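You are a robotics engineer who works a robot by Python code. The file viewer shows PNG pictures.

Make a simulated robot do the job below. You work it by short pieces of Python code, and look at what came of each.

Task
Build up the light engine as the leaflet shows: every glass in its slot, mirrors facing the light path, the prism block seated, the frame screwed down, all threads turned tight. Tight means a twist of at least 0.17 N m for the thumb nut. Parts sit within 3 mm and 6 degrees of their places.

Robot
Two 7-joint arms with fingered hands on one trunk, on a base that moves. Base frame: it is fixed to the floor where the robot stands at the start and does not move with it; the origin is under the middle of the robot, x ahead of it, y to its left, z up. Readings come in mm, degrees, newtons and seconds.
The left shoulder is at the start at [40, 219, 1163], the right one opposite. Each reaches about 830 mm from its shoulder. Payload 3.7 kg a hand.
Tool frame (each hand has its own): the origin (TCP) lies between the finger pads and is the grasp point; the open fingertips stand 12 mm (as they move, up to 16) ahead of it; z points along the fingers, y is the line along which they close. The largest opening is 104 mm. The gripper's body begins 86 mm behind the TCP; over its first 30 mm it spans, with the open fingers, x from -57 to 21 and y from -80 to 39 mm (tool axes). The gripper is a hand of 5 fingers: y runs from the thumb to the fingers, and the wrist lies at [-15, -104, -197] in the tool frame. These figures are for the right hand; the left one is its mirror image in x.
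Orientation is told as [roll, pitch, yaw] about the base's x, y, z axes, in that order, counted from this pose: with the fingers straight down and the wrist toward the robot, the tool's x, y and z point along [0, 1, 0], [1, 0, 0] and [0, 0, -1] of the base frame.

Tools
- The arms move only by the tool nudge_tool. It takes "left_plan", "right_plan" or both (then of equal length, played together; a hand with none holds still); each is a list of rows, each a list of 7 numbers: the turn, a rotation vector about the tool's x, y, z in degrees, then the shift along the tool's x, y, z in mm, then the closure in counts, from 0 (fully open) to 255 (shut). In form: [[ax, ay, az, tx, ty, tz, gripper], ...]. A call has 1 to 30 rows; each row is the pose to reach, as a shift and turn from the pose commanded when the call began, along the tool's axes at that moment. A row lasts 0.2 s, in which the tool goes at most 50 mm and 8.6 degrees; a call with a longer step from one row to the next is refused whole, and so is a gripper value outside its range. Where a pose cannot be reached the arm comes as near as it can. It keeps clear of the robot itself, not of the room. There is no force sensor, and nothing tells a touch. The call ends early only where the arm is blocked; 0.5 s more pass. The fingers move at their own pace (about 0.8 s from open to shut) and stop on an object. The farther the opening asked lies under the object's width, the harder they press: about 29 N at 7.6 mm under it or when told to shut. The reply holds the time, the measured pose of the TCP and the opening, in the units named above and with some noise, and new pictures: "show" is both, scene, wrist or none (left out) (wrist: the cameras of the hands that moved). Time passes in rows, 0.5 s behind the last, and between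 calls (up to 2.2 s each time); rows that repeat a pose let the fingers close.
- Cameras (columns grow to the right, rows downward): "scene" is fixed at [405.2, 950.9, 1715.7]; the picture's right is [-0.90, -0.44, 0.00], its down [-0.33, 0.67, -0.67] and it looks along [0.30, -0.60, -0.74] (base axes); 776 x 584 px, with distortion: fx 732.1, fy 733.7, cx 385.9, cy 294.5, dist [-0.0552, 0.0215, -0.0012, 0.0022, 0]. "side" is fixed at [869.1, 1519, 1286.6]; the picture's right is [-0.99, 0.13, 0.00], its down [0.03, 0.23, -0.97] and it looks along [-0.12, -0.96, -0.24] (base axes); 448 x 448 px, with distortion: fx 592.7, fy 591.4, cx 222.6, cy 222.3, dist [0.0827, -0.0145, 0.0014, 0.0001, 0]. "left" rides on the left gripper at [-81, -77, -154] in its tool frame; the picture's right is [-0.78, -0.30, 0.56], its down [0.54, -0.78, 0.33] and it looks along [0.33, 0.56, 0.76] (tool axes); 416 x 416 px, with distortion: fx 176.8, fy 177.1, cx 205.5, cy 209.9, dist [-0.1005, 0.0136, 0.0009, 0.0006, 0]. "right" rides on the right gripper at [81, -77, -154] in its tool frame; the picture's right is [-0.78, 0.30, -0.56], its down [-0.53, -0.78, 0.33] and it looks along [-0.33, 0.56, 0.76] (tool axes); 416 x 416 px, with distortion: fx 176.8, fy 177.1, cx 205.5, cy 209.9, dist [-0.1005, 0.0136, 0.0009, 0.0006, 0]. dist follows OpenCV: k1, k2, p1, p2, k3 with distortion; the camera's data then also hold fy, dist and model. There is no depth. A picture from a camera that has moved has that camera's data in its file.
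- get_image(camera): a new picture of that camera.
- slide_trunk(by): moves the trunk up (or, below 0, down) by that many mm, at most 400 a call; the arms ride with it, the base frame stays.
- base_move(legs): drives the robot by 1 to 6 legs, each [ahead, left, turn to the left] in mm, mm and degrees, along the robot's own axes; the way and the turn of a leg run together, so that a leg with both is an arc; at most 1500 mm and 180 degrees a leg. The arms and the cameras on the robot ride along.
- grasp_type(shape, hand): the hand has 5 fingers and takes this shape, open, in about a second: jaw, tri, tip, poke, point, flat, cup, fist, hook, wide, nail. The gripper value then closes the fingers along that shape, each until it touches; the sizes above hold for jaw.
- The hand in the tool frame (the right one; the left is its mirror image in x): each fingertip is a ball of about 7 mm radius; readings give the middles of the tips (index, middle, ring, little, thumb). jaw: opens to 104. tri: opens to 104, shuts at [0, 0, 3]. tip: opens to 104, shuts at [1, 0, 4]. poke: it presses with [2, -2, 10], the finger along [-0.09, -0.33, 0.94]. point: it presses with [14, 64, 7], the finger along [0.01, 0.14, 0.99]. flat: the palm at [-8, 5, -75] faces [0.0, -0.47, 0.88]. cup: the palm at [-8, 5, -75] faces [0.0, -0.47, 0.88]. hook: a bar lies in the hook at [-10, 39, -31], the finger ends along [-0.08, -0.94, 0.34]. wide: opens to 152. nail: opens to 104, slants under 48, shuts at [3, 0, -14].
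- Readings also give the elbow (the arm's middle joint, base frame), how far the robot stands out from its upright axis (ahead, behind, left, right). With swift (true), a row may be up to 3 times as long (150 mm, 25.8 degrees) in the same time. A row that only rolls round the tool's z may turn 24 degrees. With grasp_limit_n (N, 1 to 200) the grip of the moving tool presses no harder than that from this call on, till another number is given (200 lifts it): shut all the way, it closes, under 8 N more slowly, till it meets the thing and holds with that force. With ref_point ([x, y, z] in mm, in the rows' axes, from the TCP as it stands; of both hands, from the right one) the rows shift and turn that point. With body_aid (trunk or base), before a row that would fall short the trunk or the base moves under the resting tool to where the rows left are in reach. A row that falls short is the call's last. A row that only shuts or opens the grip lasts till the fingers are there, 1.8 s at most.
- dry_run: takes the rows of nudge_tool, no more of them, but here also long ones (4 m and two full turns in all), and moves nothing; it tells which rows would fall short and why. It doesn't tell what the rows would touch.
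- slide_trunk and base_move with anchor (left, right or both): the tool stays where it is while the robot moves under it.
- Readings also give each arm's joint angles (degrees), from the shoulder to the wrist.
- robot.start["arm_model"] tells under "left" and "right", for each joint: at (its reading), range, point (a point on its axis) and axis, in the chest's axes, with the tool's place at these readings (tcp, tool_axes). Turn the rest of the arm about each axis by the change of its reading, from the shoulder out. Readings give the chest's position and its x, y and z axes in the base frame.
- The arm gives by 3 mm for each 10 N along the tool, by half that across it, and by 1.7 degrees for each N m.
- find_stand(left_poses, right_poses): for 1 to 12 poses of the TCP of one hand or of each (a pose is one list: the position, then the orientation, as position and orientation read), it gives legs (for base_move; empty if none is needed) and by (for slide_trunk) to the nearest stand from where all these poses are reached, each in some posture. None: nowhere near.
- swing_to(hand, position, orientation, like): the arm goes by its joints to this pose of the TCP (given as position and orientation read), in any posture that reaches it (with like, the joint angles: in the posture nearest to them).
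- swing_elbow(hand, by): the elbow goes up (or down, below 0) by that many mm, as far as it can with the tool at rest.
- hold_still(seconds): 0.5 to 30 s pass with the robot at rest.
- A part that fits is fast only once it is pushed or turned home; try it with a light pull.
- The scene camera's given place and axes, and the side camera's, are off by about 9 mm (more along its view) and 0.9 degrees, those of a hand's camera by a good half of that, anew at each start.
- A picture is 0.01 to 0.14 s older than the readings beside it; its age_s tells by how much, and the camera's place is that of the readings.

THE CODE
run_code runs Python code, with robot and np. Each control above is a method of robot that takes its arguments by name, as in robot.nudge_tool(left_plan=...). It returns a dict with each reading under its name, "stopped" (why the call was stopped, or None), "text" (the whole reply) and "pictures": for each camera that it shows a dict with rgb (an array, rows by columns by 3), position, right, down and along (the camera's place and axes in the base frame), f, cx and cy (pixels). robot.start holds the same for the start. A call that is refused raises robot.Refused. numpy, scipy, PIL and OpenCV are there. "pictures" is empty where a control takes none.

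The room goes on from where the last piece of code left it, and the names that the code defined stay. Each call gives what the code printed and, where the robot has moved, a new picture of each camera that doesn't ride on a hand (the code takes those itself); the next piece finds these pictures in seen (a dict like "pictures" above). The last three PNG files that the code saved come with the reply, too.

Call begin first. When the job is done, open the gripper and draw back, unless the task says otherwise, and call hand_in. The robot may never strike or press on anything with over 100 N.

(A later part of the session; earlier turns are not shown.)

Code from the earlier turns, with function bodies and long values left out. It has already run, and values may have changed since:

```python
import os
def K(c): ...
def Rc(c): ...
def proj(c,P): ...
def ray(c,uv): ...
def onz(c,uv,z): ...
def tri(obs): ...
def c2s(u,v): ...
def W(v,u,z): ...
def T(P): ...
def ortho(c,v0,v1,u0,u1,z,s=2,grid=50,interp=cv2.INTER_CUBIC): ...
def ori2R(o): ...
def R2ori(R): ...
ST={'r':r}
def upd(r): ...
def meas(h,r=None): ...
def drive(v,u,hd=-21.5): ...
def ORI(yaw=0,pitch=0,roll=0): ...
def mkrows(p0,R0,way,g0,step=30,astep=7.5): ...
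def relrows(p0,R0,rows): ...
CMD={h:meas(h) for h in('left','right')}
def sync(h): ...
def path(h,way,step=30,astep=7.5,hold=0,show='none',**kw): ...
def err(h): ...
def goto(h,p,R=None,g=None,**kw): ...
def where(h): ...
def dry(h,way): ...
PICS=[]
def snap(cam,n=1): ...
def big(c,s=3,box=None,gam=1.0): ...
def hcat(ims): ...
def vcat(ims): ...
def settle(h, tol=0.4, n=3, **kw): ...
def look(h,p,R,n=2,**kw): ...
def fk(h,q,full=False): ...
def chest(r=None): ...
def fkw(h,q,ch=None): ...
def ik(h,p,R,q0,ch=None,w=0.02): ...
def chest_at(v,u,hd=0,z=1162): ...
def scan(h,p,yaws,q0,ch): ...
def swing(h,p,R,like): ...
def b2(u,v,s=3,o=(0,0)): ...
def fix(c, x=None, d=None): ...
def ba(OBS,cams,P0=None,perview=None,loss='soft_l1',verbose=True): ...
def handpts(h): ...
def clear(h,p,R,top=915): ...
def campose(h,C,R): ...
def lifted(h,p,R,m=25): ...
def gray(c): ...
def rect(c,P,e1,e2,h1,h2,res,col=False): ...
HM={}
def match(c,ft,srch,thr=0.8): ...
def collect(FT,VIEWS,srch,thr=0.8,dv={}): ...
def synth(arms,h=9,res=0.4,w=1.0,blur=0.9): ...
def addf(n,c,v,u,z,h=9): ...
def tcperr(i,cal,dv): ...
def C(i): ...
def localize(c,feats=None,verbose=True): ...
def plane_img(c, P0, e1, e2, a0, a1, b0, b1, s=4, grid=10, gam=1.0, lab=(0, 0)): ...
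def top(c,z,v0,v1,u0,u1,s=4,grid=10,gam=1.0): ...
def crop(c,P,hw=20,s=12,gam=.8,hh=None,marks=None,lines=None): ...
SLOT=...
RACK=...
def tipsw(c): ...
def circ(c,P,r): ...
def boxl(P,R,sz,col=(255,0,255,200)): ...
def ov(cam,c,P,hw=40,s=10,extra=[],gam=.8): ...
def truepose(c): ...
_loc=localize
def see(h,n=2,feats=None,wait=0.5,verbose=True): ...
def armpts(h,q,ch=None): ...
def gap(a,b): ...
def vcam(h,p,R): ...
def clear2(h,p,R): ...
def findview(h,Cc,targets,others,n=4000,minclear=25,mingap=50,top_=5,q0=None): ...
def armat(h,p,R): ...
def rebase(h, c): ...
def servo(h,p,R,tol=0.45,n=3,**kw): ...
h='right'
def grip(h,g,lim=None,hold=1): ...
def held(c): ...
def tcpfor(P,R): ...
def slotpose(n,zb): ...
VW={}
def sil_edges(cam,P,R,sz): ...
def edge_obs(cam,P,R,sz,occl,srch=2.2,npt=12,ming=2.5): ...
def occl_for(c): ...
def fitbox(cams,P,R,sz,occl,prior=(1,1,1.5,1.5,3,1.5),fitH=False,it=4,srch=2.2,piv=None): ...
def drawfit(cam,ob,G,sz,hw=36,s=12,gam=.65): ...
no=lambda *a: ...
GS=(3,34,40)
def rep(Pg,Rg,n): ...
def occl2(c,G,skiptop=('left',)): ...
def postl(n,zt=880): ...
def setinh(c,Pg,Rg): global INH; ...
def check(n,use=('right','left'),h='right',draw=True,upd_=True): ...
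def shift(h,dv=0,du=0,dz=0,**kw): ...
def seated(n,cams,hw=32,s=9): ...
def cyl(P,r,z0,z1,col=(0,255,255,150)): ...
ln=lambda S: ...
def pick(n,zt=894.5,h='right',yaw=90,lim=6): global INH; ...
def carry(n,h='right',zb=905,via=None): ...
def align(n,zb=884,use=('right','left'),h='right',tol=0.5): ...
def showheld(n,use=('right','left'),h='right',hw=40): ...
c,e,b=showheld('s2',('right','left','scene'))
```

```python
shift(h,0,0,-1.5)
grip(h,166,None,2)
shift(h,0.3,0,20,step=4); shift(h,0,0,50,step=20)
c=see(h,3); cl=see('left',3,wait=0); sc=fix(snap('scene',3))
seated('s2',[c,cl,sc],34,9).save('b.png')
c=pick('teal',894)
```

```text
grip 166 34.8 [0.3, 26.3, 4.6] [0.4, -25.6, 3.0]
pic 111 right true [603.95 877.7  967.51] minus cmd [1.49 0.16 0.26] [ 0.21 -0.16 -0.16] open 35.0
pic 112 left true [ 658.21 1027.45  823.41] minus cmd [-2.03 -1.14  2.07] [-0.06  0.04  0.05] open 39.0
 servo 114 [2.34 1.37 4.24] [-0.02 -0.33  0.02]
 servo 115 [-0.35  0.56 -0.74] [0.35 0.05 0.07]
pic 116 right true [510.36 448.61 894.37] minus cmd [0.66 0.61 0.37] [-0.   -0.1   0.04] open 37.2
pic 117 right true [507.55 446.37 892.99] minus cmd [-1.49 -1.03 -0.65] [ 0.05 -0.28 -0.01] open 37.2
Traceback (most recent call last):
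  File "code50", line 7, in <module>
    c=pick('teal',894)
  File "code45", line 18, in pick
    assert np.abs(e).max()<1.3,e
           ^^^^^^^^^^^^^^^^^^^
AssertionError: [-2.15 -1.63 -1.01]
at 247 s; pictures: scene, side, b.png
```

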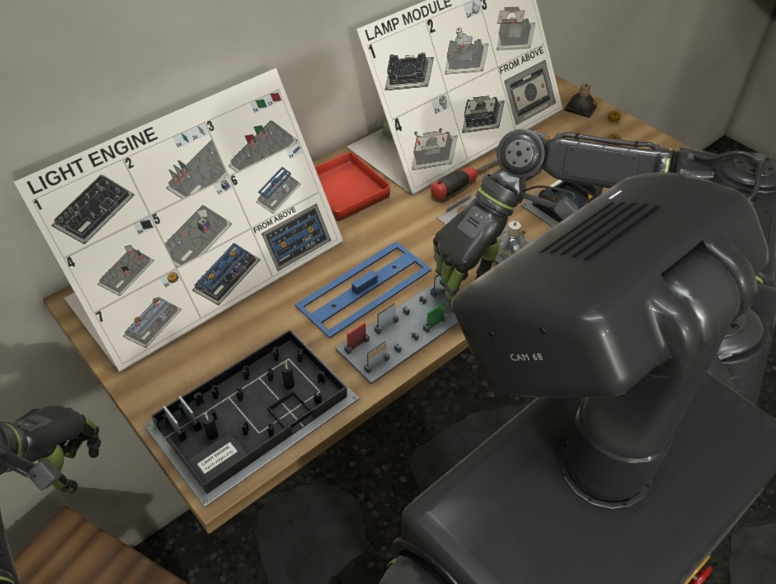

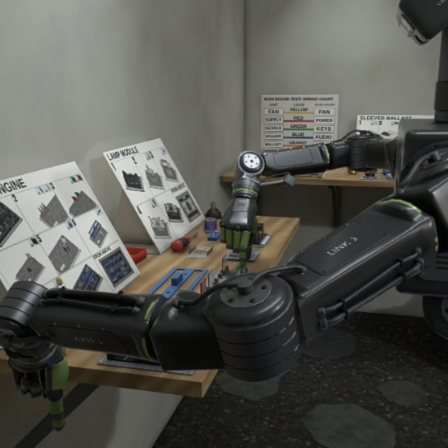

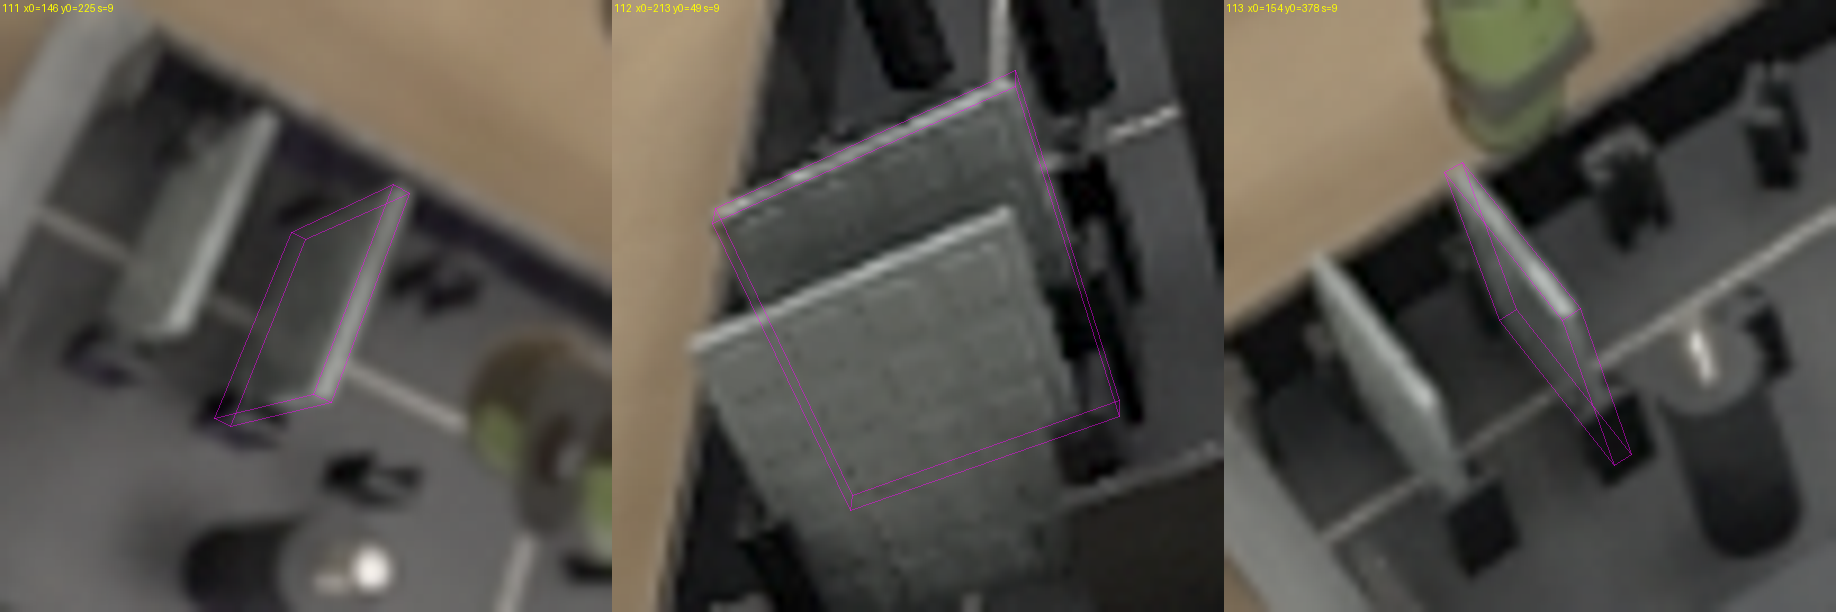

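```python
for i in(116,117): _loc(PICS[i]); PICS[i]['true']=truepose(PICS[i])
c=see(h,3); _loc(PICS[c['id']]); PICS[c['id']]['true']=truepose(c); where(h); print(c['tips'][0],c['tips'][4])
g=boxl(W(*RACK['teal'],877),ORI(90),GS,(255,0,255,120))
hcat([ov(x,x,W(*RACK['teal'],885),40,11,g) for x in(C(116),c)]).save('a.png'); big(c,2).save('b.png')
```

```text
loc 116 n 32 ['fc2'] med 0.09 tcp true [510.48 450.57 892.43] d [ 2.71  3.07 -0.07]
loc 117 n 34 ['fc2', 'rc1', 'rc2'] med 0.1 tcp true [505.2  448.19 893.54] d [ 0.48  1.94 -0.76]
pic 118 right true [508.97 447.03 893.53] minus cmd [-0.08 -0.36 -0.1 ] [ 0.01 -0.21  0.06] open 37.2
loc 118 n 33 ['fc2', 'rc1'] med 0.08 tcp true [506.61 448.84 893.98] d [ 1.89  2.59 -0.32]
right T [504.72 446.25 894.3 ] ori [-0.1   0.1  90.05] open 37.2 err [-4.32 -1.14  0.67] [-0.1  -0.1   0.05] q [74.8, 70.8, -81.6, 99.4, 118.5, -68.8, -69.5] elb [ 255.  220. 1121.]
[-0.5, 26.2, 4.1] [-0.1, -27.7, 4.1]
at 247 s; pictures: scene, side, a.png, b.png
```

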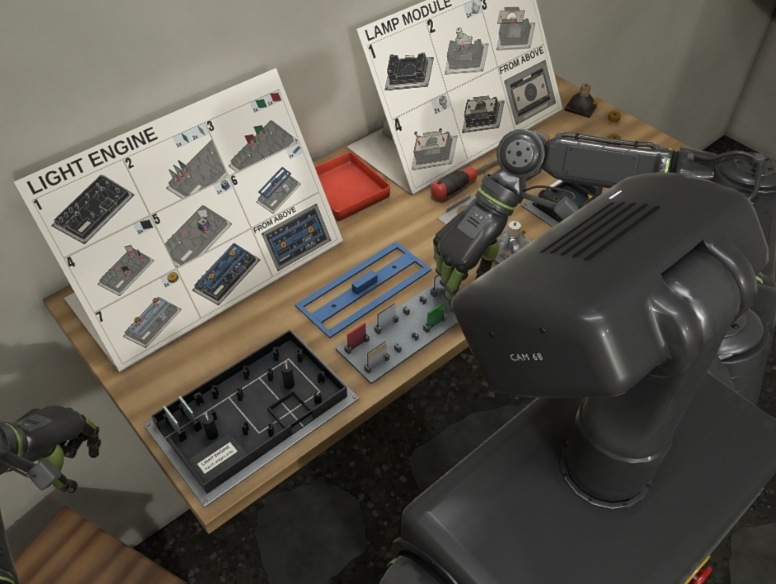

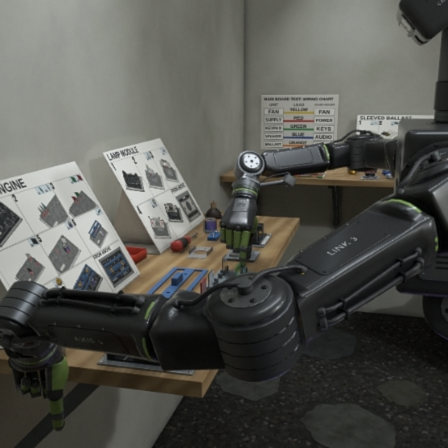

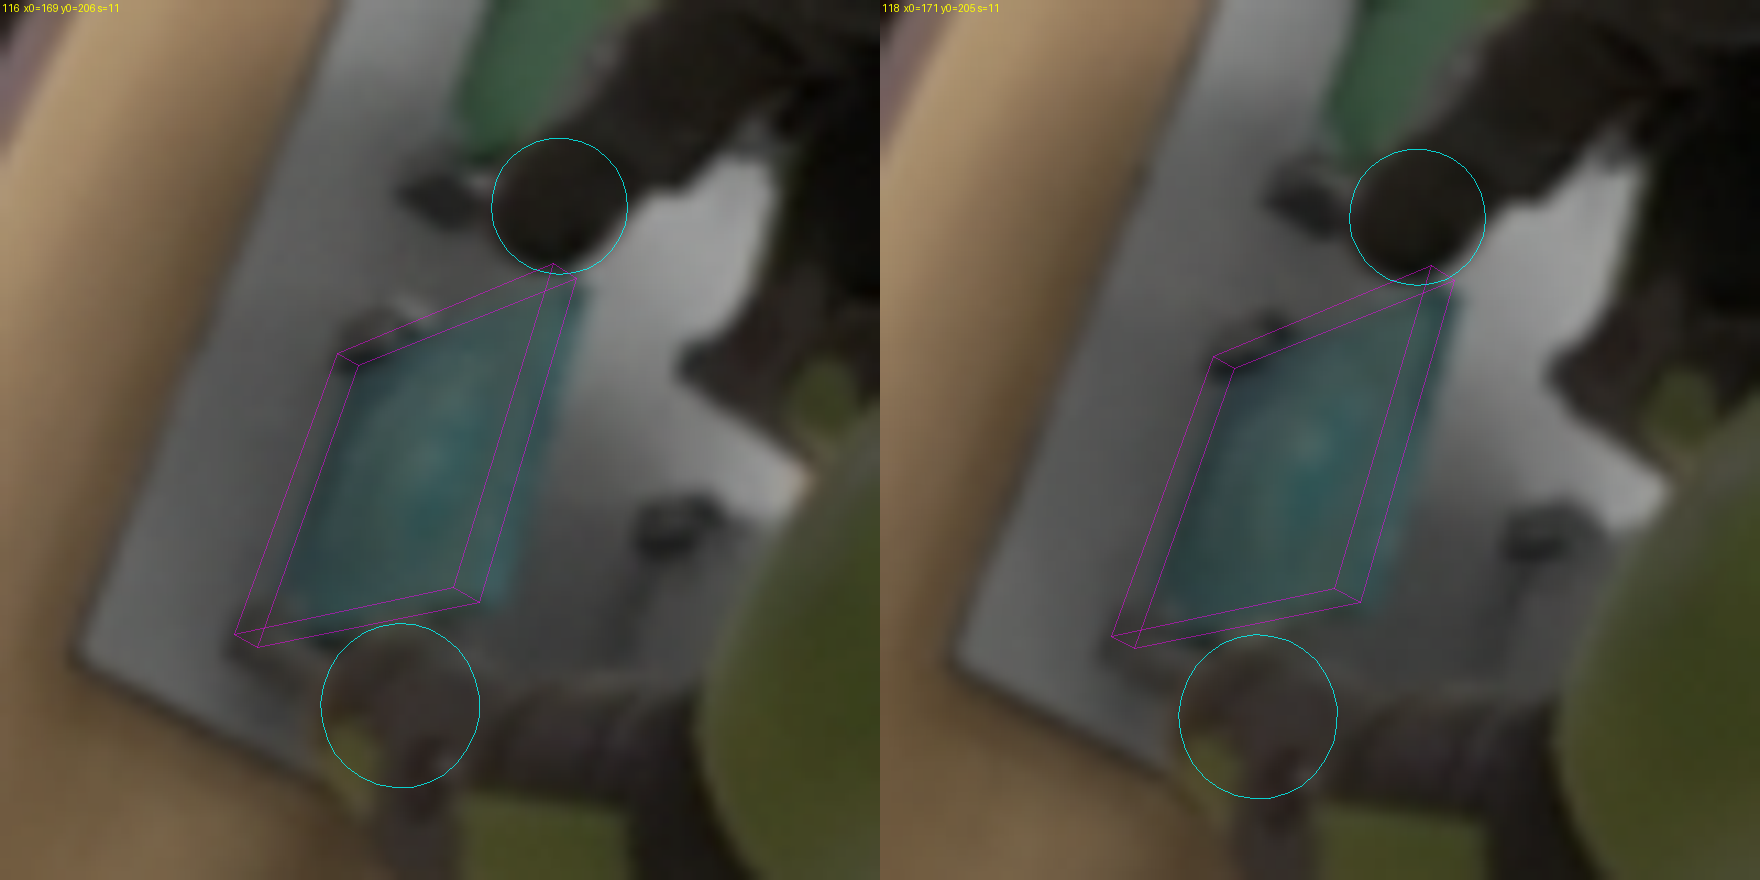

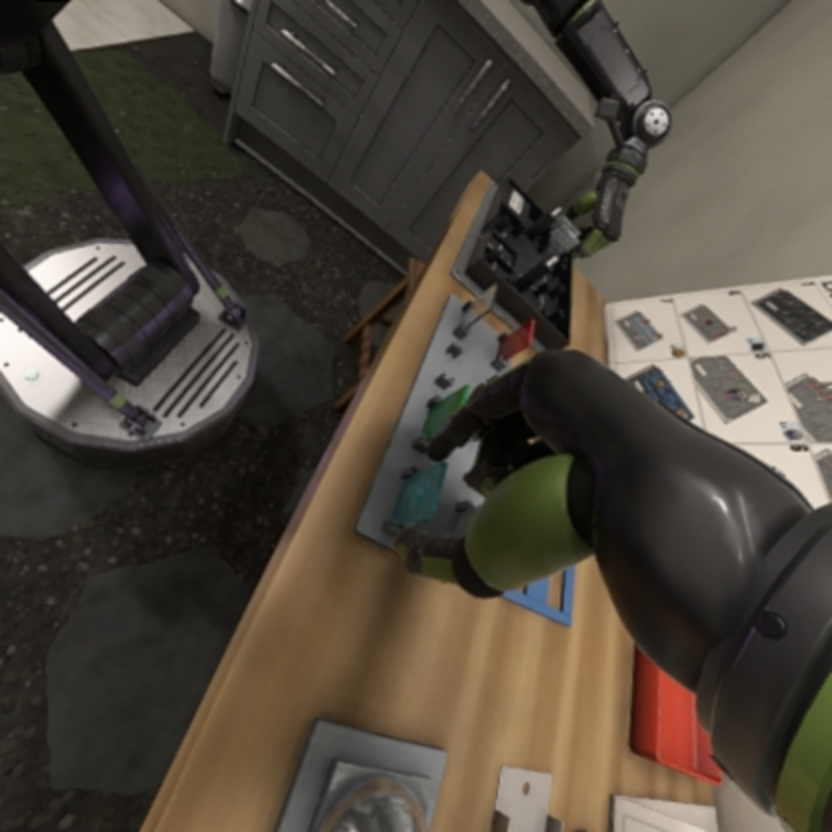

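```python
def rackerr(c,n,yaw=90,draw=None):
    P=W(*RACK[n],877); R=ORI(yaw); f=occl_for(c)
    def oc(cam,X,uv): return T(X)[2]<880 or f(cam,X,uv)
    (Pg,Rg,sg),ob=fitbox([c],P,R,GS,oc,prior=(3,1.5,.2,.1,.1,.3),srch=3)
    if draw: drawfit(c,ob[0][1],(Pg,Rg),sg,40,11).save(draw)
    return T(Pg-P)   # apparent shift of the glass = error of the located camera
d=rackerr(c,'teal',draw='a.png'); print(d, T(c['true'][0])-d)
d2=rackerr(C(116),'teal'); print(d2, T(PICS[116]['true'][0])-d2)
```

```text
fit [-1.71  1.67 -0.02  0.    0.   -0.09  0.  ] sd [0.23 0.59 0.2  0.1  0.1  0.31 0.  ] n [14] res 0.136
[1.71 1.67 0.02] [507.25 445.36 893.51]
fit [-2.12 -0.26 -0.    0.   -0.   -0.05 -0.  ] sd [0.22 1.13 0.2  0.1  0.1  0.3  0.  ] n [14] res 0.124
[ 2.12 -0.26  0.  ] [508.24 448.87 894.37]
at 247 s; pictures: a.png
```

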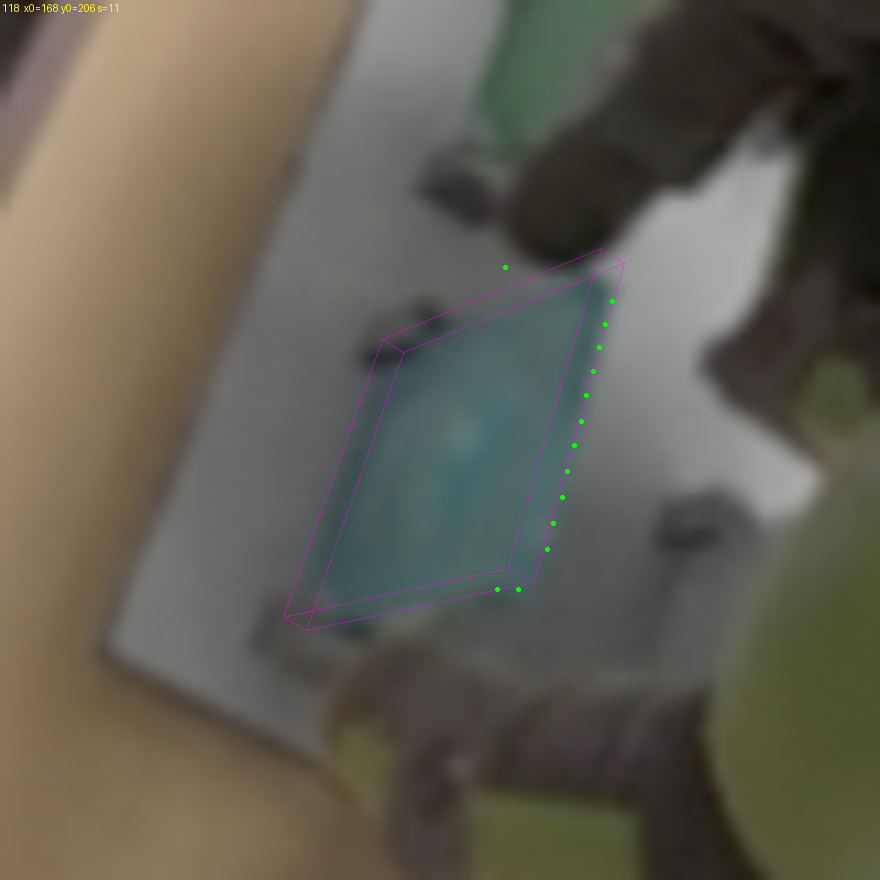

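```python
shift(h,2.4,0,0.5)
c=see(h,3); d=rackerr(c,'teal'); off=T(c['true'][0])-d; print(off)
if abs(off[0]-509.7)>0.7:
    shift(h,509.7-off[0],0,0); c=see(h,3); d=rackerr(c,'teal'); off=T(c['true'][0])-d; print(off)
assert abs(off[0]-509.7)<1.1
r=grip(h,255,6,3); c0=see(h,3)
INH=(np.array([off[0]-509.7,-1.5,17.0]),np.eye(3))
shift(h,0,0,18,step=3); shift(h,0,0,52,step=12)
c=see(h,3)
hcat([ov(x,x,held(x)[0],40,11,boxl(*held(x),GS,(255,0,255,120))) for x in(c0,c)]).save('a.png')
```

```text
pic 119 right true [510.97 447.69 894.43] minus cmd [-0.48  0.3   0.3 ] [-0.01 -0.09 -0.02] open 37.2
fit [-1.91  2.81 -0.02  0.    0.   -0.03 -0.  ] sd [0.23 0.29 0.2  0.1  0.1  0.3  0.  ] n [18] res 0.08800000000000001
[509.06 444.88 894.41]
grip 255 29.3 [-0.3, 21.1, 4.6] [0.1, -23.6, 2.6]
pic 120 right true [511.52 447.91 893.55] minus cmd [ 0.07  0.51 -0.58] [ 0.05 -0.24  0.04] open 27.8
pic 121 right true [511.23 445.55 964.48] minus cmd [-0.21 -1.84  0.35] [ 0.   -0.22  0.11] open 27.6
at 254 s; pictures: scene, side, a.png
```

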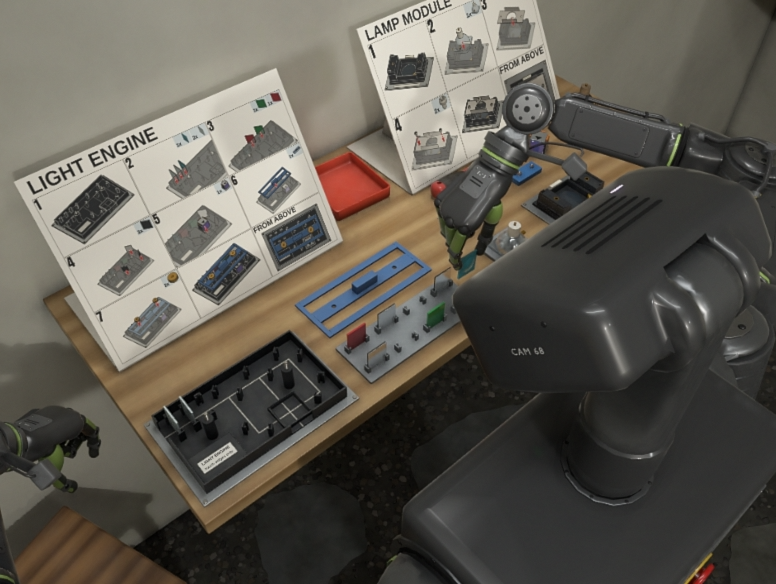

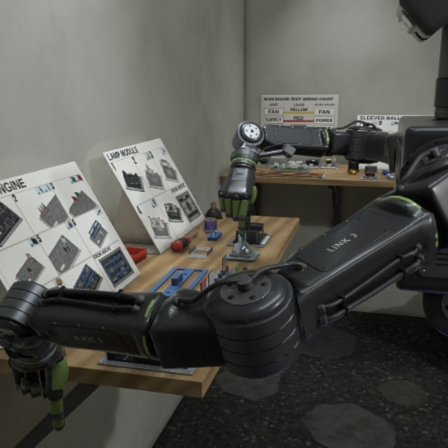

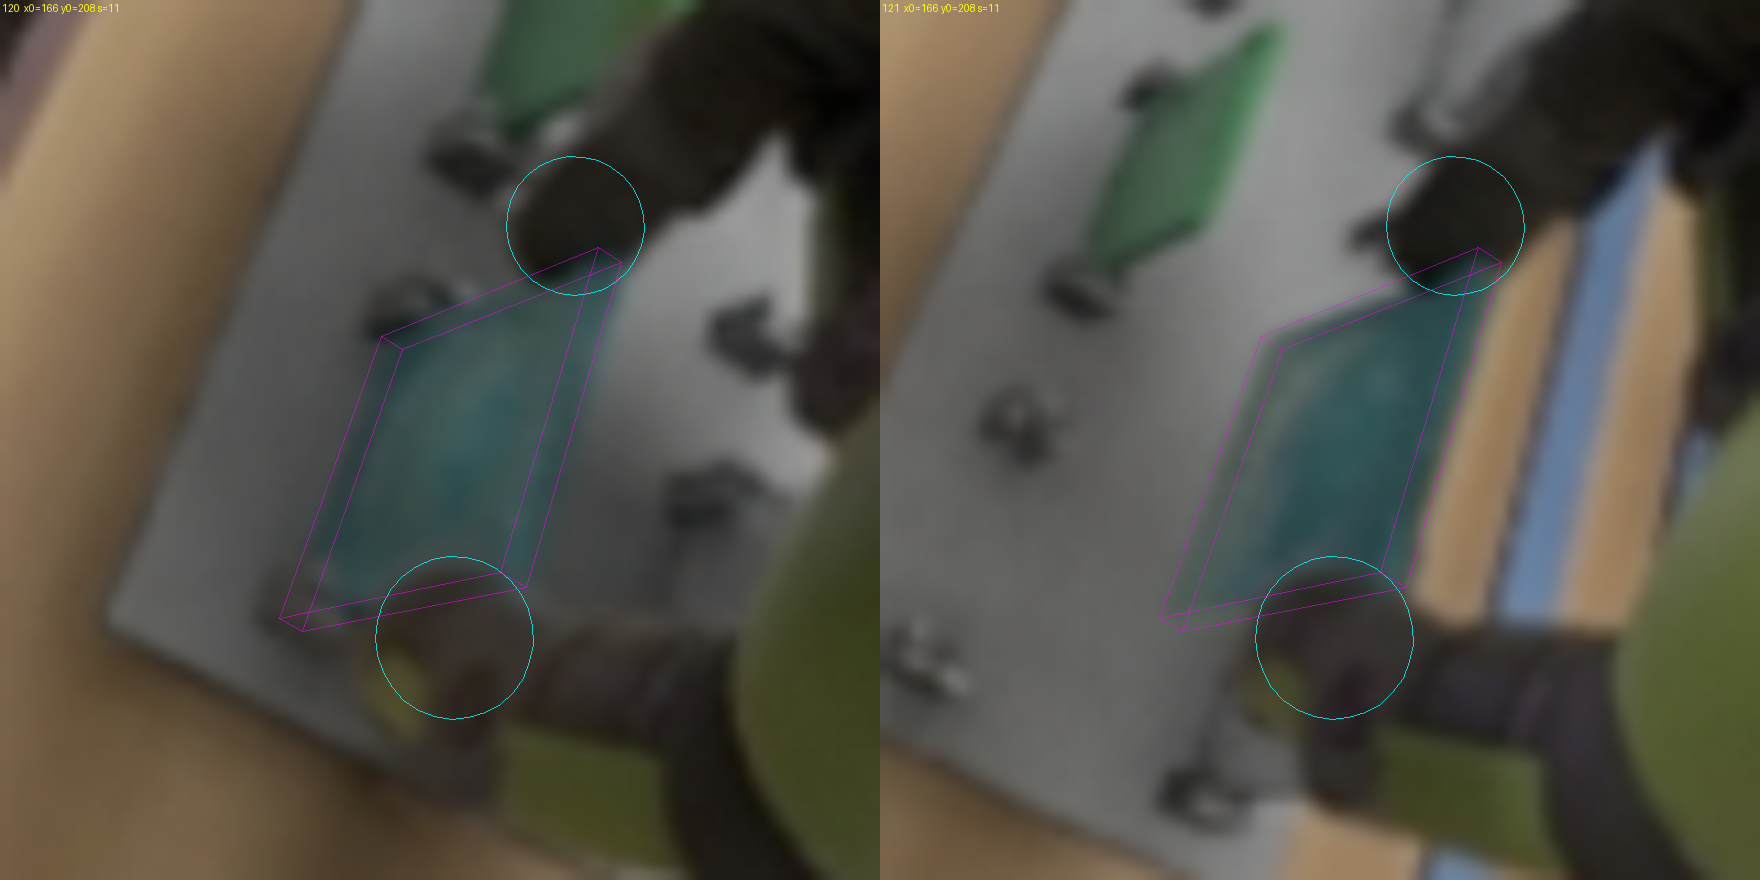

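```python
carry('s3',zb=902,via=[(W(530,560,975),ORI(75))])
c,Pg,Rg=check('s3',('right','left','scene'))
```

```text
expect bottom [601.11 853.32 902.03] off slot (across,along) [ 0.08 -0.16] rot [ 0.14 -0.24 -0.24]
fit [-0.73 -0.53  0.44 -0.56  0.42  0.23  0.  ] sd [0.2  0.23 0.17 0.57 0.39 0.59 0.  ] n [32, 28, 9] res 0.10400000000000001
seen   bottom [600.92 852.83 901.6 ] off slot (across,along) [-0.41 -0.35] rot [-0.41  0.18 -0.01]
tcp-cmd [-0.07  0.24  0.02] open 27.8 [-0.3, 21.1, 4.6] [-1.1, -23.9, 3.6]
at 262 s; pictures: scene, side, a.png
```

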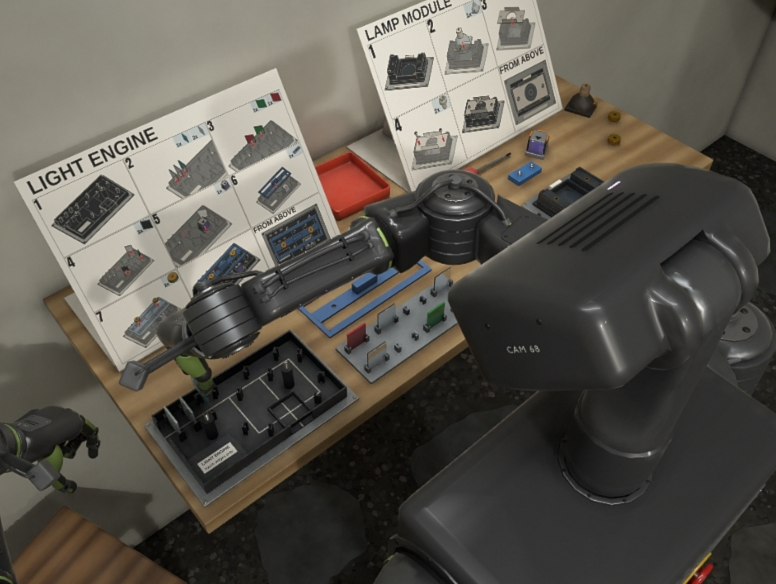

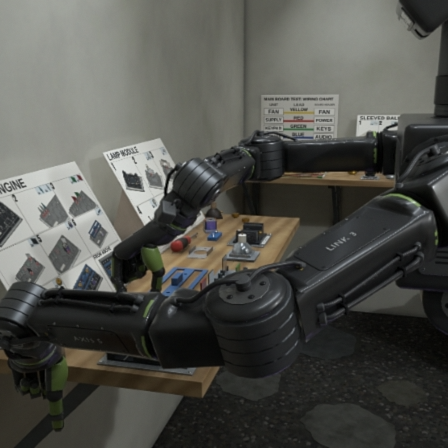

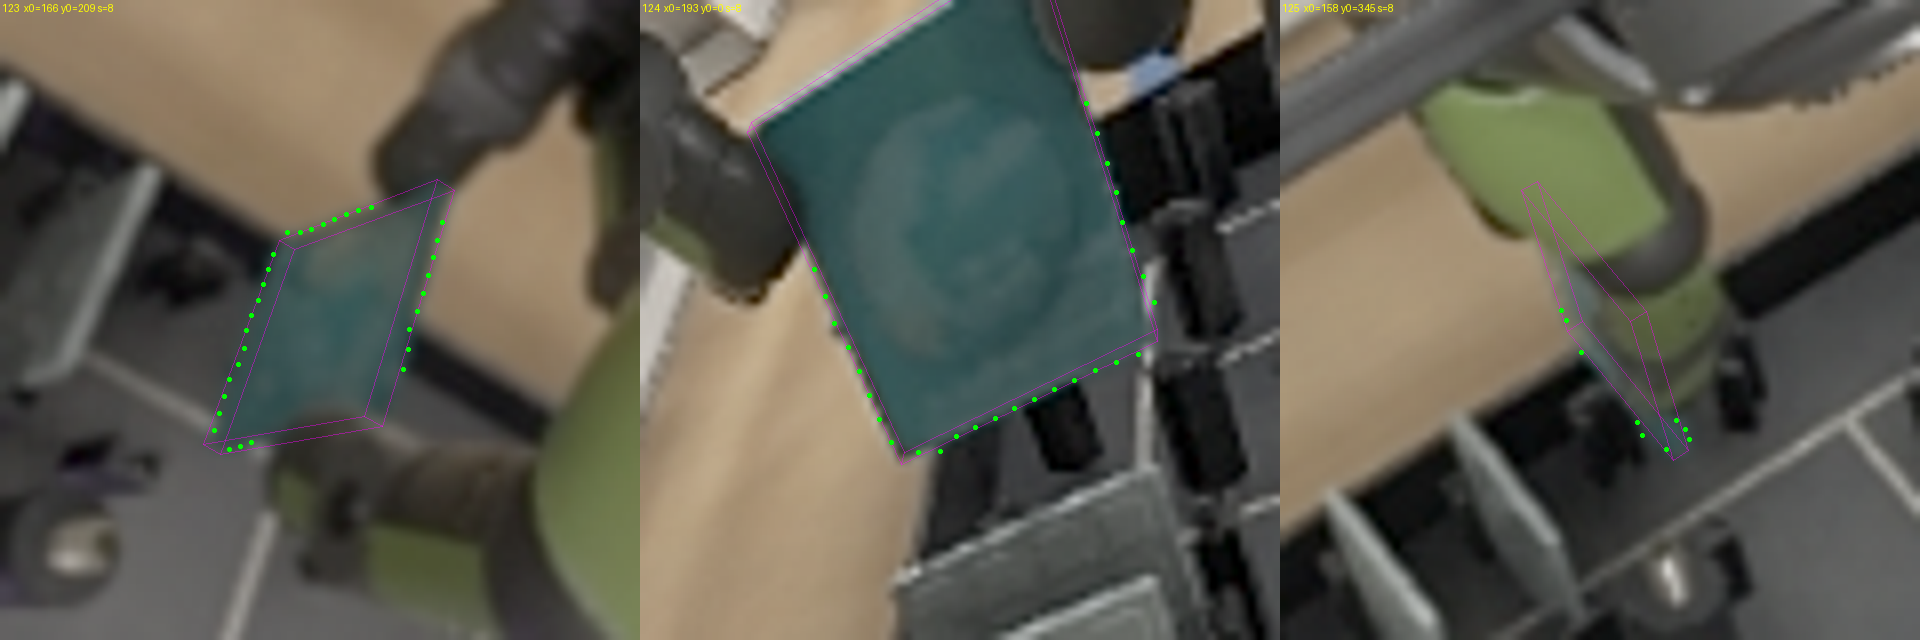

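```python
def insert(n,c,Pg,Rg,use=('right','left','scene'),h='right'):
    setinh(c,Pg,Rg); rebase(h,c)
    goto(h,*tcpfor(*slotpose(n,883.5)),step=4)
    for i in range(3):
        c,e,b=showheld(n,(h,),h)
        if np.abs(e).max()<0.7: break
        shift(h,*(0.8*e),0)
    else: c,e,b=showheld(n,(h,),h)
    assert np.abs(e).max()<1.0
    shift(h,*(0.6*e),873-b[2],step=1.5)
    c,e,b=showheld(n,use,h); os.replace('a.png','b.png')
    return c,e,b
def finish(n,e,b,use=('right','left','scene'),h='right'):
    shift(h,*(0.6*e),858.6-b[2],step=1.5)
    return showheld(n,use,h)
c,e,b=insert('s3',c,Pg,Rg)
```

```text
INH [-1.27 -1.88 17.44] [-0.56  0.42  0.23]
bottom [602.34 854.47 882.7 ] off slot (across,along) [1.23 1.07] rot [-0.44  0.19 -0.  ]
open 28.0 [-0.3, 21.1, 4.6] [-1.1, -23.9, 3.6]
bottom [602.11 853.99 882.42] off slot (across,along) [0.75 0.84] rot [-0.44  0.2   0.  ]
open 28.1 [-0.3, 21.1, 4.6] [-1.1, -23.9, 3.6]
bottom [601.64 853.07 882.67] off slot (across,along) [-0.17  0.37] rot [-0.45  0.21 -0.  ]
open 28.1 [-0.3, 21.1, 4.6] [-1.1, -23.9, 3.6]
bottom [600.62 853.21 873.27] off slot (across,along) [-0.03 -0.65] rot [-0.44  0.2   0.  ]
open 28.1 [-0.3, 21.1, 4.6] [-1.1, -23.9, 3.6]
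at 268 s; pictures: scene, side, b.png
```

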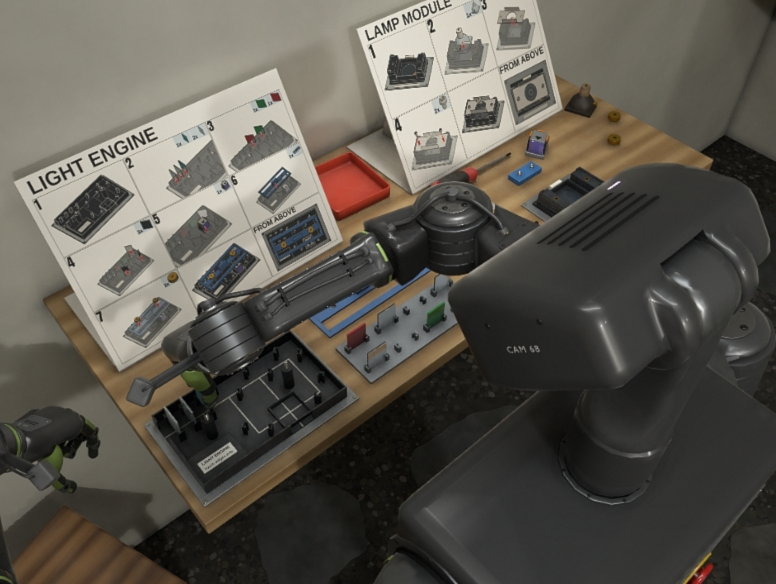

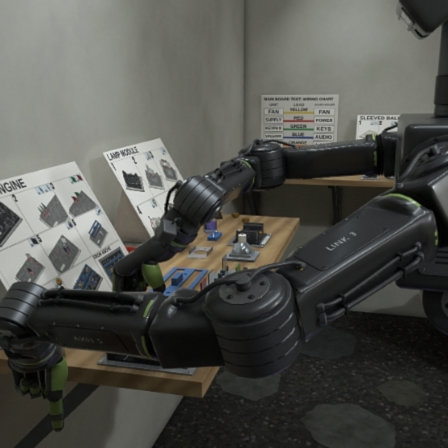

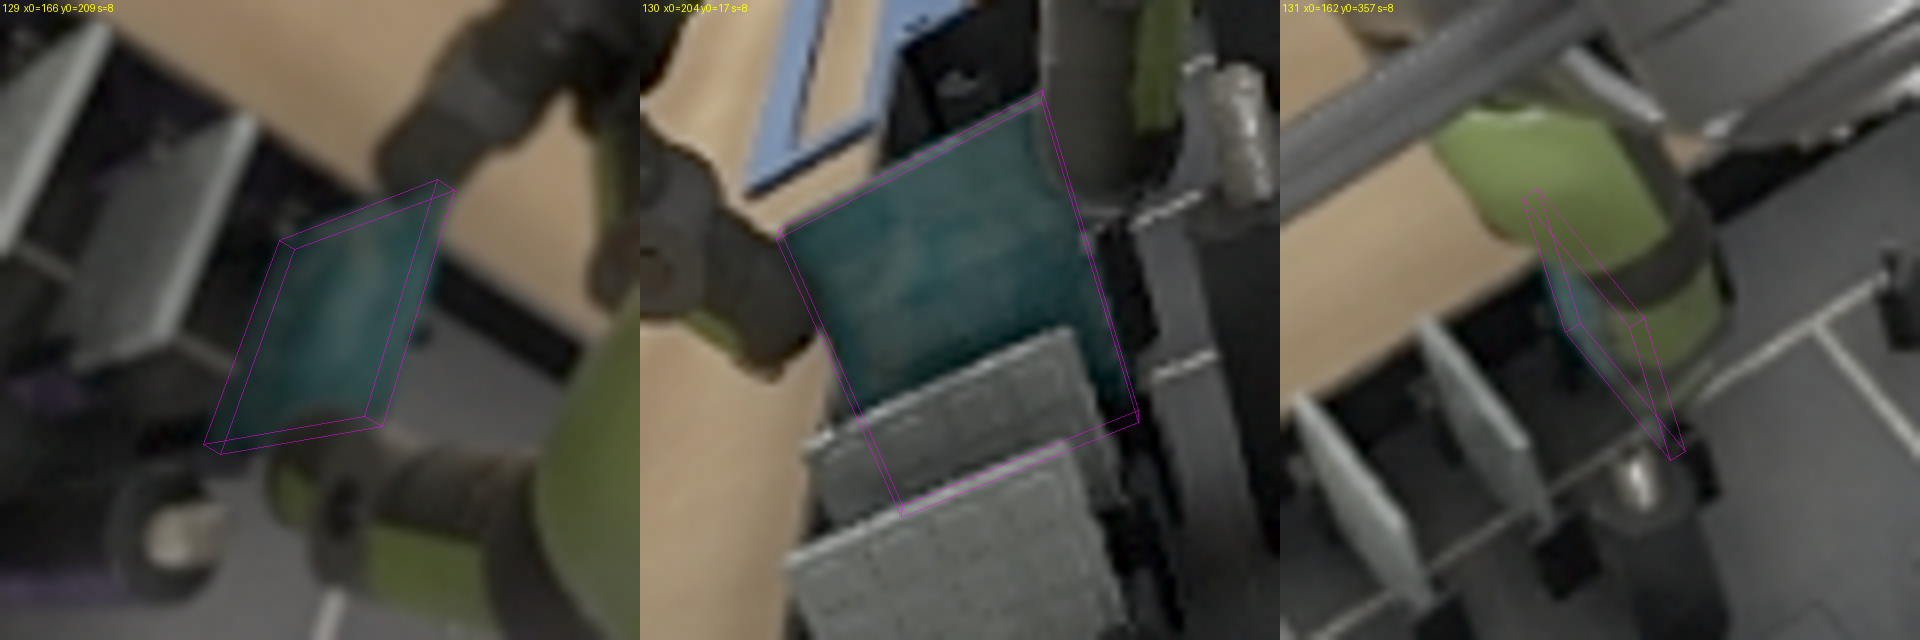

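```python
c,e,b=finish('s3',e,b)
def release(n,b,h='right',g=160,use=('right','left','scene'),out='b.png'):
    assert b[2]<861
    shift(h,0,0,858.0-b[2])
    grip(h,g,None,2)
    shift(h,0,0,20,step=4); shift(h,0,0,50,step=20)
    cams=[see(h,3,verbose=False)]+[see(k,3,wait=0,verbose=False) if k in HM else fix(snap(k,3)) for k in use if k!=h]
    seated(n,cams,34,9).save(out)
release('s3',b)
def pick(n,zt=894.0,h='right',yaw=90,lim=6):
    global INH
    v,u=RACK[n]; s=1 if h=='right' else -1; tg=np.array([v,u+s*.8,zt])
    path(h,[(np.r_[CMD[h][0][:2],max(CMD[h][0][2],965)],CMD[h][1],135),(W(v,u+s*.8,965),ORI(yaw),135)],step=30)
    grip(h,156)
    goto(h,W(v,u+s*.8,918),ORI(yaw),step=12)
    c=see(h,2,verbose=False); rebase(h,c); goto(h,W(v,u+s*.8,910),ORI(yaw),step=5)
    c=see(h,2); rebase(h,c)
    goto(h,W(*tg),ORI(yaw),step=5)
    for i in range(3):
        c=see(h,2); e=T(c['true'][0])-tg
        if np.abs(e).max()<0.7: break
        if i<2: shift(h,*(-0.8*e))
    d=rackerr(c,n,yaw); print('e',e,'glass seen at',d)
    ov(c,c,W(v,u,885),40,11,boxl(W(v,u,877),ORI(yaw),GS,(255,0,255,120))).save('c.png')
    assert np.abs(e).max()<1.3 and abs(e[0]-d[0])<1.3
    r=grip(h,255,lim,3); c0=see(h,3)
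    assert 26.5<r[h+'_opening']<34
    p,R=c0['true']; INH=(R.T@(W(v,u-s*.5,877)-p),R.T@ORI(yaw)); print('INH',INH[0])
    shift(h,0,0,18,step=3); shift(h,0,0,52,step=12)
    c=see(h,3)
    hcat([ov(x,x,held(x)[0],40,11,boxl(*held(x),GS,(255,0,255,120))) for x in(c0,c)]).save('a.png')
    return c
c=pick('red')
```

```text
bottom [601.25 852.79 858.71] off slot (across,along) [-0.45 -0.02] rot [-0.41  0.17  0.04]
open 28.5 [-0.3, 21.1, 4.6] [0.1, -24.0, 2.7]
grip 160 40.6 [-0.8, 26.6, 4.1] [-0.1, -27.7, 2.4]
grip 156 40.9 [-0.5, 26.6, 3.3] [0.1, -27.5, 3.1]
pic 139 right true [555.72 621.32 909.99] minus cmd [ 0.12  1.02 -0.01] [-0.07 -0.32 -0.02] open 41.6
pic 140 right true [556.3  619.5  892.88] minus cmd [ 0.7  -0.8  -1.12] [ 0.03  0.08 -0.09] open 41.6
pic 141 right true [555.99 619.73 894.18] minus cmd [ 0.95 -1.2  -0.72] [ 0.    0.09 -0.1 ] open 41.6
fit [-0.36 -0.47  0.   -0.    0.    0.02 -0.  ] sd [0.19 0.41 0.2  0.1  0.1  0.28 0.  ] n [16] res 0.004
e [ 0.39 -0.57  0.18] glass seen at [ 0.36 -0.47 -0.  ]
grip 255 30.6 [-0.5, 23.1, 4.2] [-0.4, -21.7, 2.6]
pic 142 right true [555.91 619.86 894.03] minus cmd [ 0.87 -1.08 -0.87] [ 0.04  0.1  -0.09] open 29.6
INH [ 0.28 -0.87 17.03]
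pic 143 right true [555.54 621.17 964.87] minus cmd [ 0.5   0.23 -0.03] [-0.03  0.08 -0.14] open 31.7
at 292 s; pictures: scene, side, b.png, c.png, a.png
```

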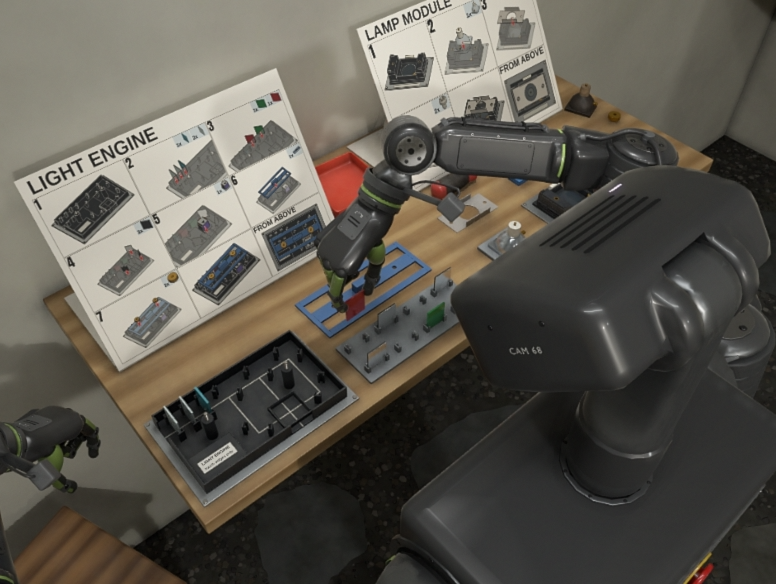

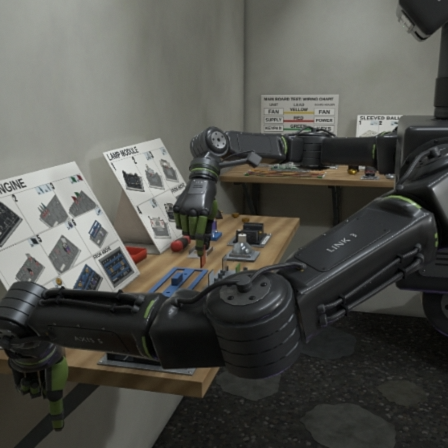

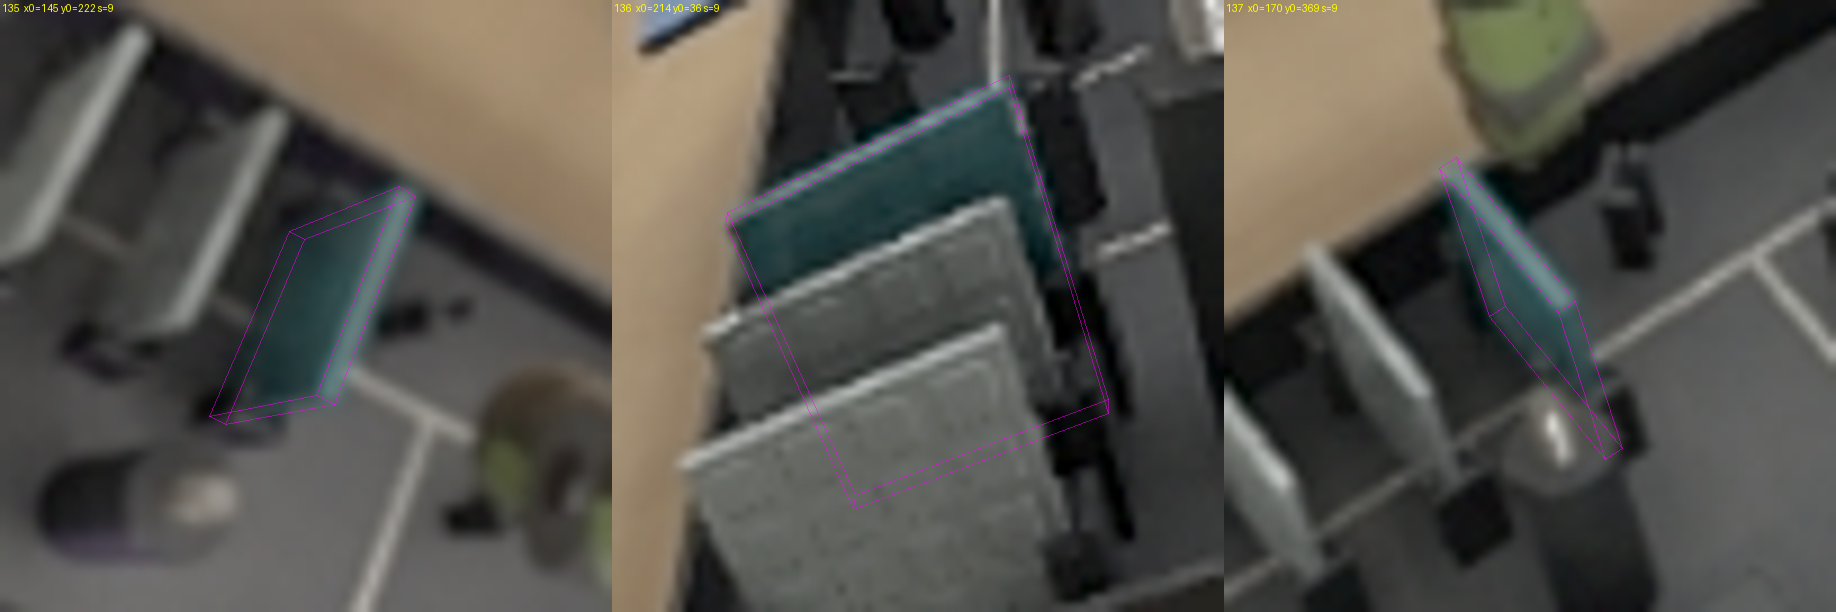

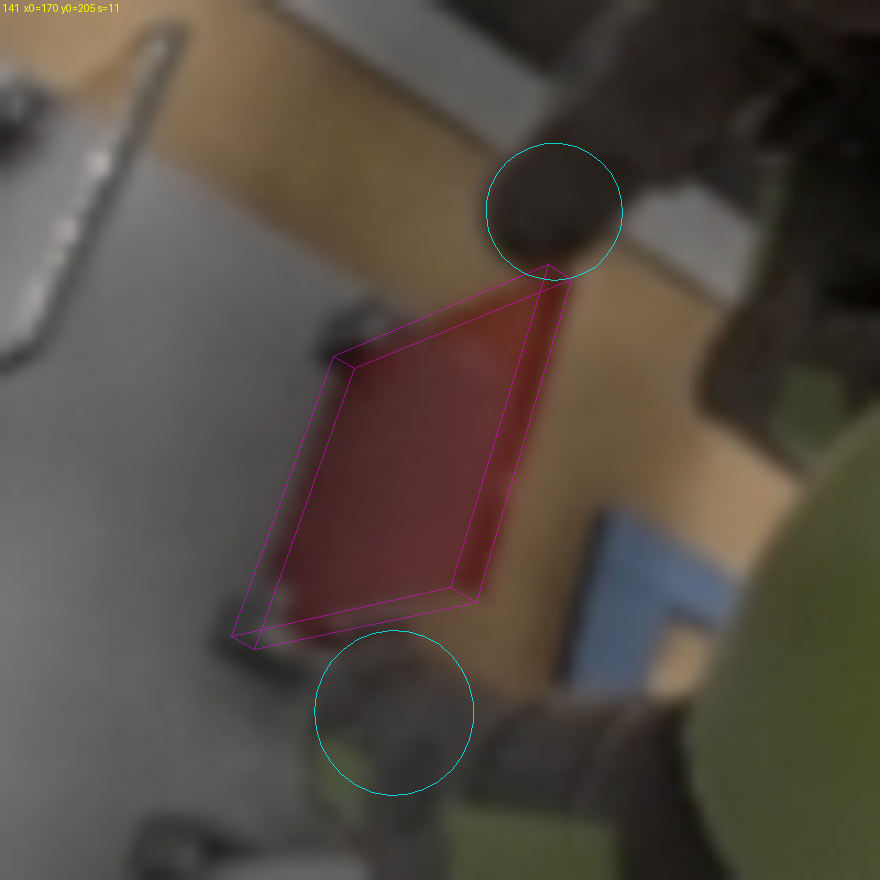

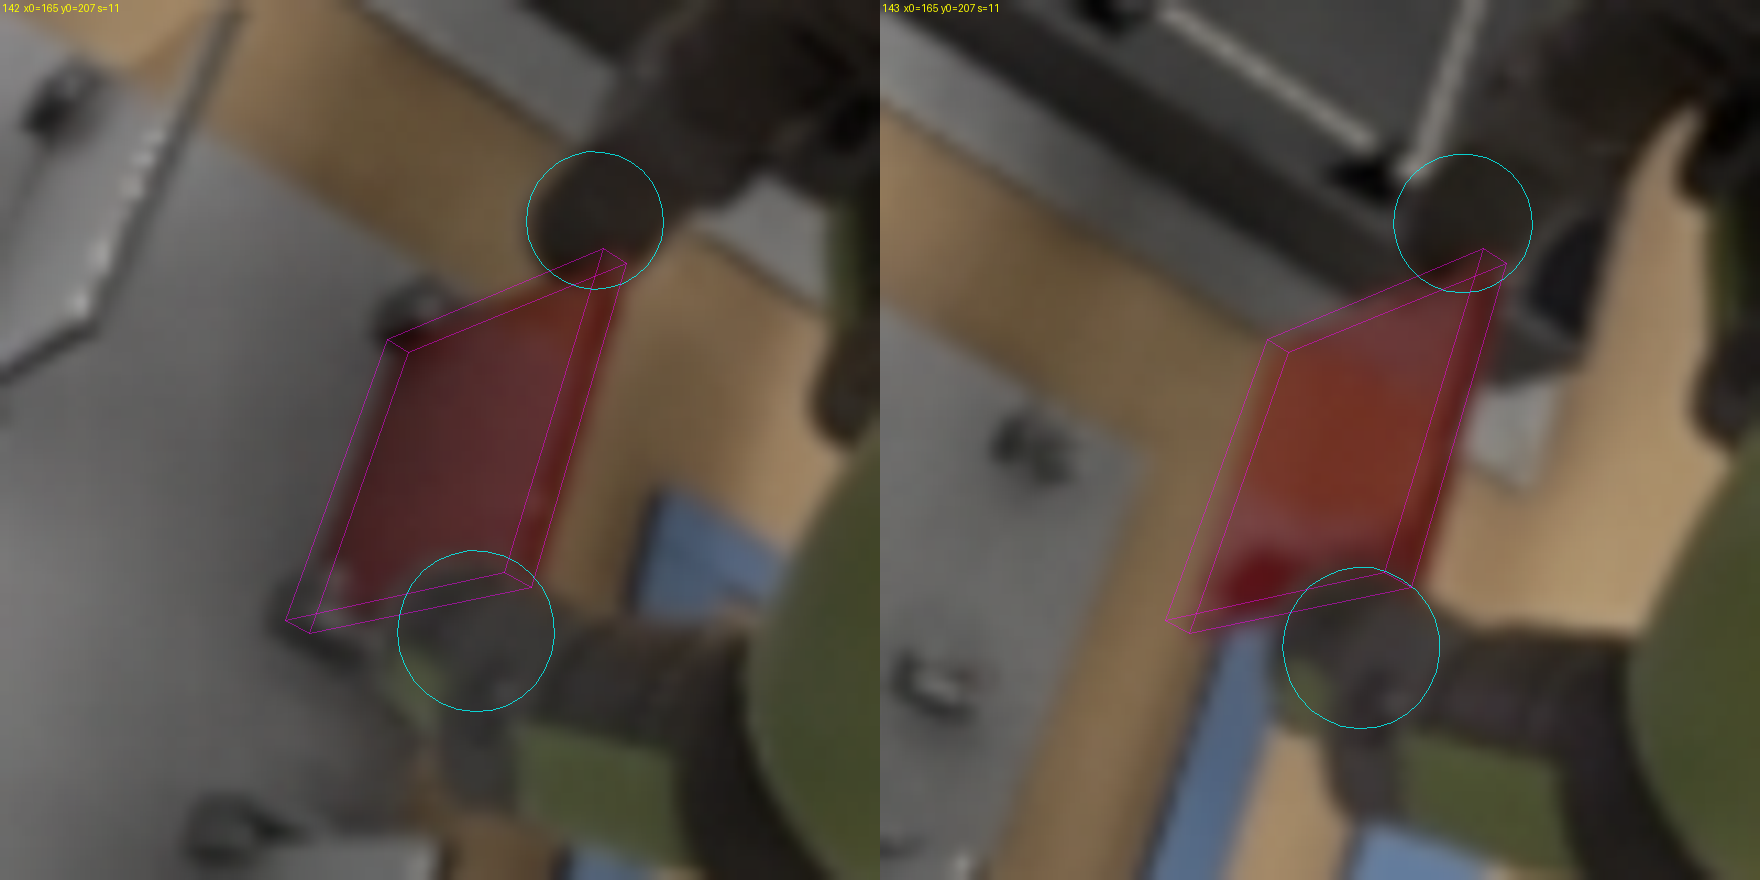

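```python
oth=[armat('right',W(601,u,z),ORI(45)) for z in(897,965) for u in (817,713)]+[armat('right',W(525,713,z),ORI(-45)) for z in(897,965)]
tg=[W(601,817,950),W(601,817,860),W(601,713,950),W(525,713,950),W(525,713,860),W(620,830,900)]
for Cc in ((560,1000,1030),(540,960,1050),(520,1020,1000),(560,1060,1000)):
    print(Cc); VW[Cc]=findview('left',W(*Cc),tg,oth,top_=2,mingap=40)
```

```text
(560, 1000, 1030)
0 cands
(540, 960, 1050)
0 cands
(520, 1020, 1000)
0 cands
(560, 1060, 1000)
[-42.  11. -40.] [ 567. 1004.  818.] clear 26 gap 134 uv [298.  66.] [ 47.  45. -43.  61. 103. -84. -24.]
1 cands
at 292 s; pictures: none, as the robot has not moved
```

```python
SLOT['st']=(605,925,20)
def station(via=None,yaw=20):
    SLOT['st']=(605,925,yaw)
    p,R=tcpfor(*slotpose('st',930)); path('right',(via or [])+[(p,R)],step=25,astep=6)
    goto('right',*tcpfor(*slotpose('st',910)),step=10)
    c,Pg,Rg=check('st',('right','left','scene'))
    return c,Pg,Rg
c,Pg,Rg=station()
```

```text
expect bottom [606.21 923.18 908.24] off slot (across,along) [-2.13  0.51] rot [0.22 0.18 0.01]
fit [-0.09 -0.04  0.15 -0.13 -0.13  0.04 -0.  ] sd [0.14 0.18 0.15 0.45 0.26 0.5  0.  ] n [28, 28, 25] res 0.096
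seen   bottom [606.31 923.03 908.08] off slot (across,along) [-2.3   0.55] rot [0.1  0.05 0.06]
tcp-cmd [ 1.39 -1.88 -1.77] open 31.7 [1.1, 21.6, 3.6] [0.0, -22.3, 3.5]
at 297 s; pictures: scene, side, a.png
```

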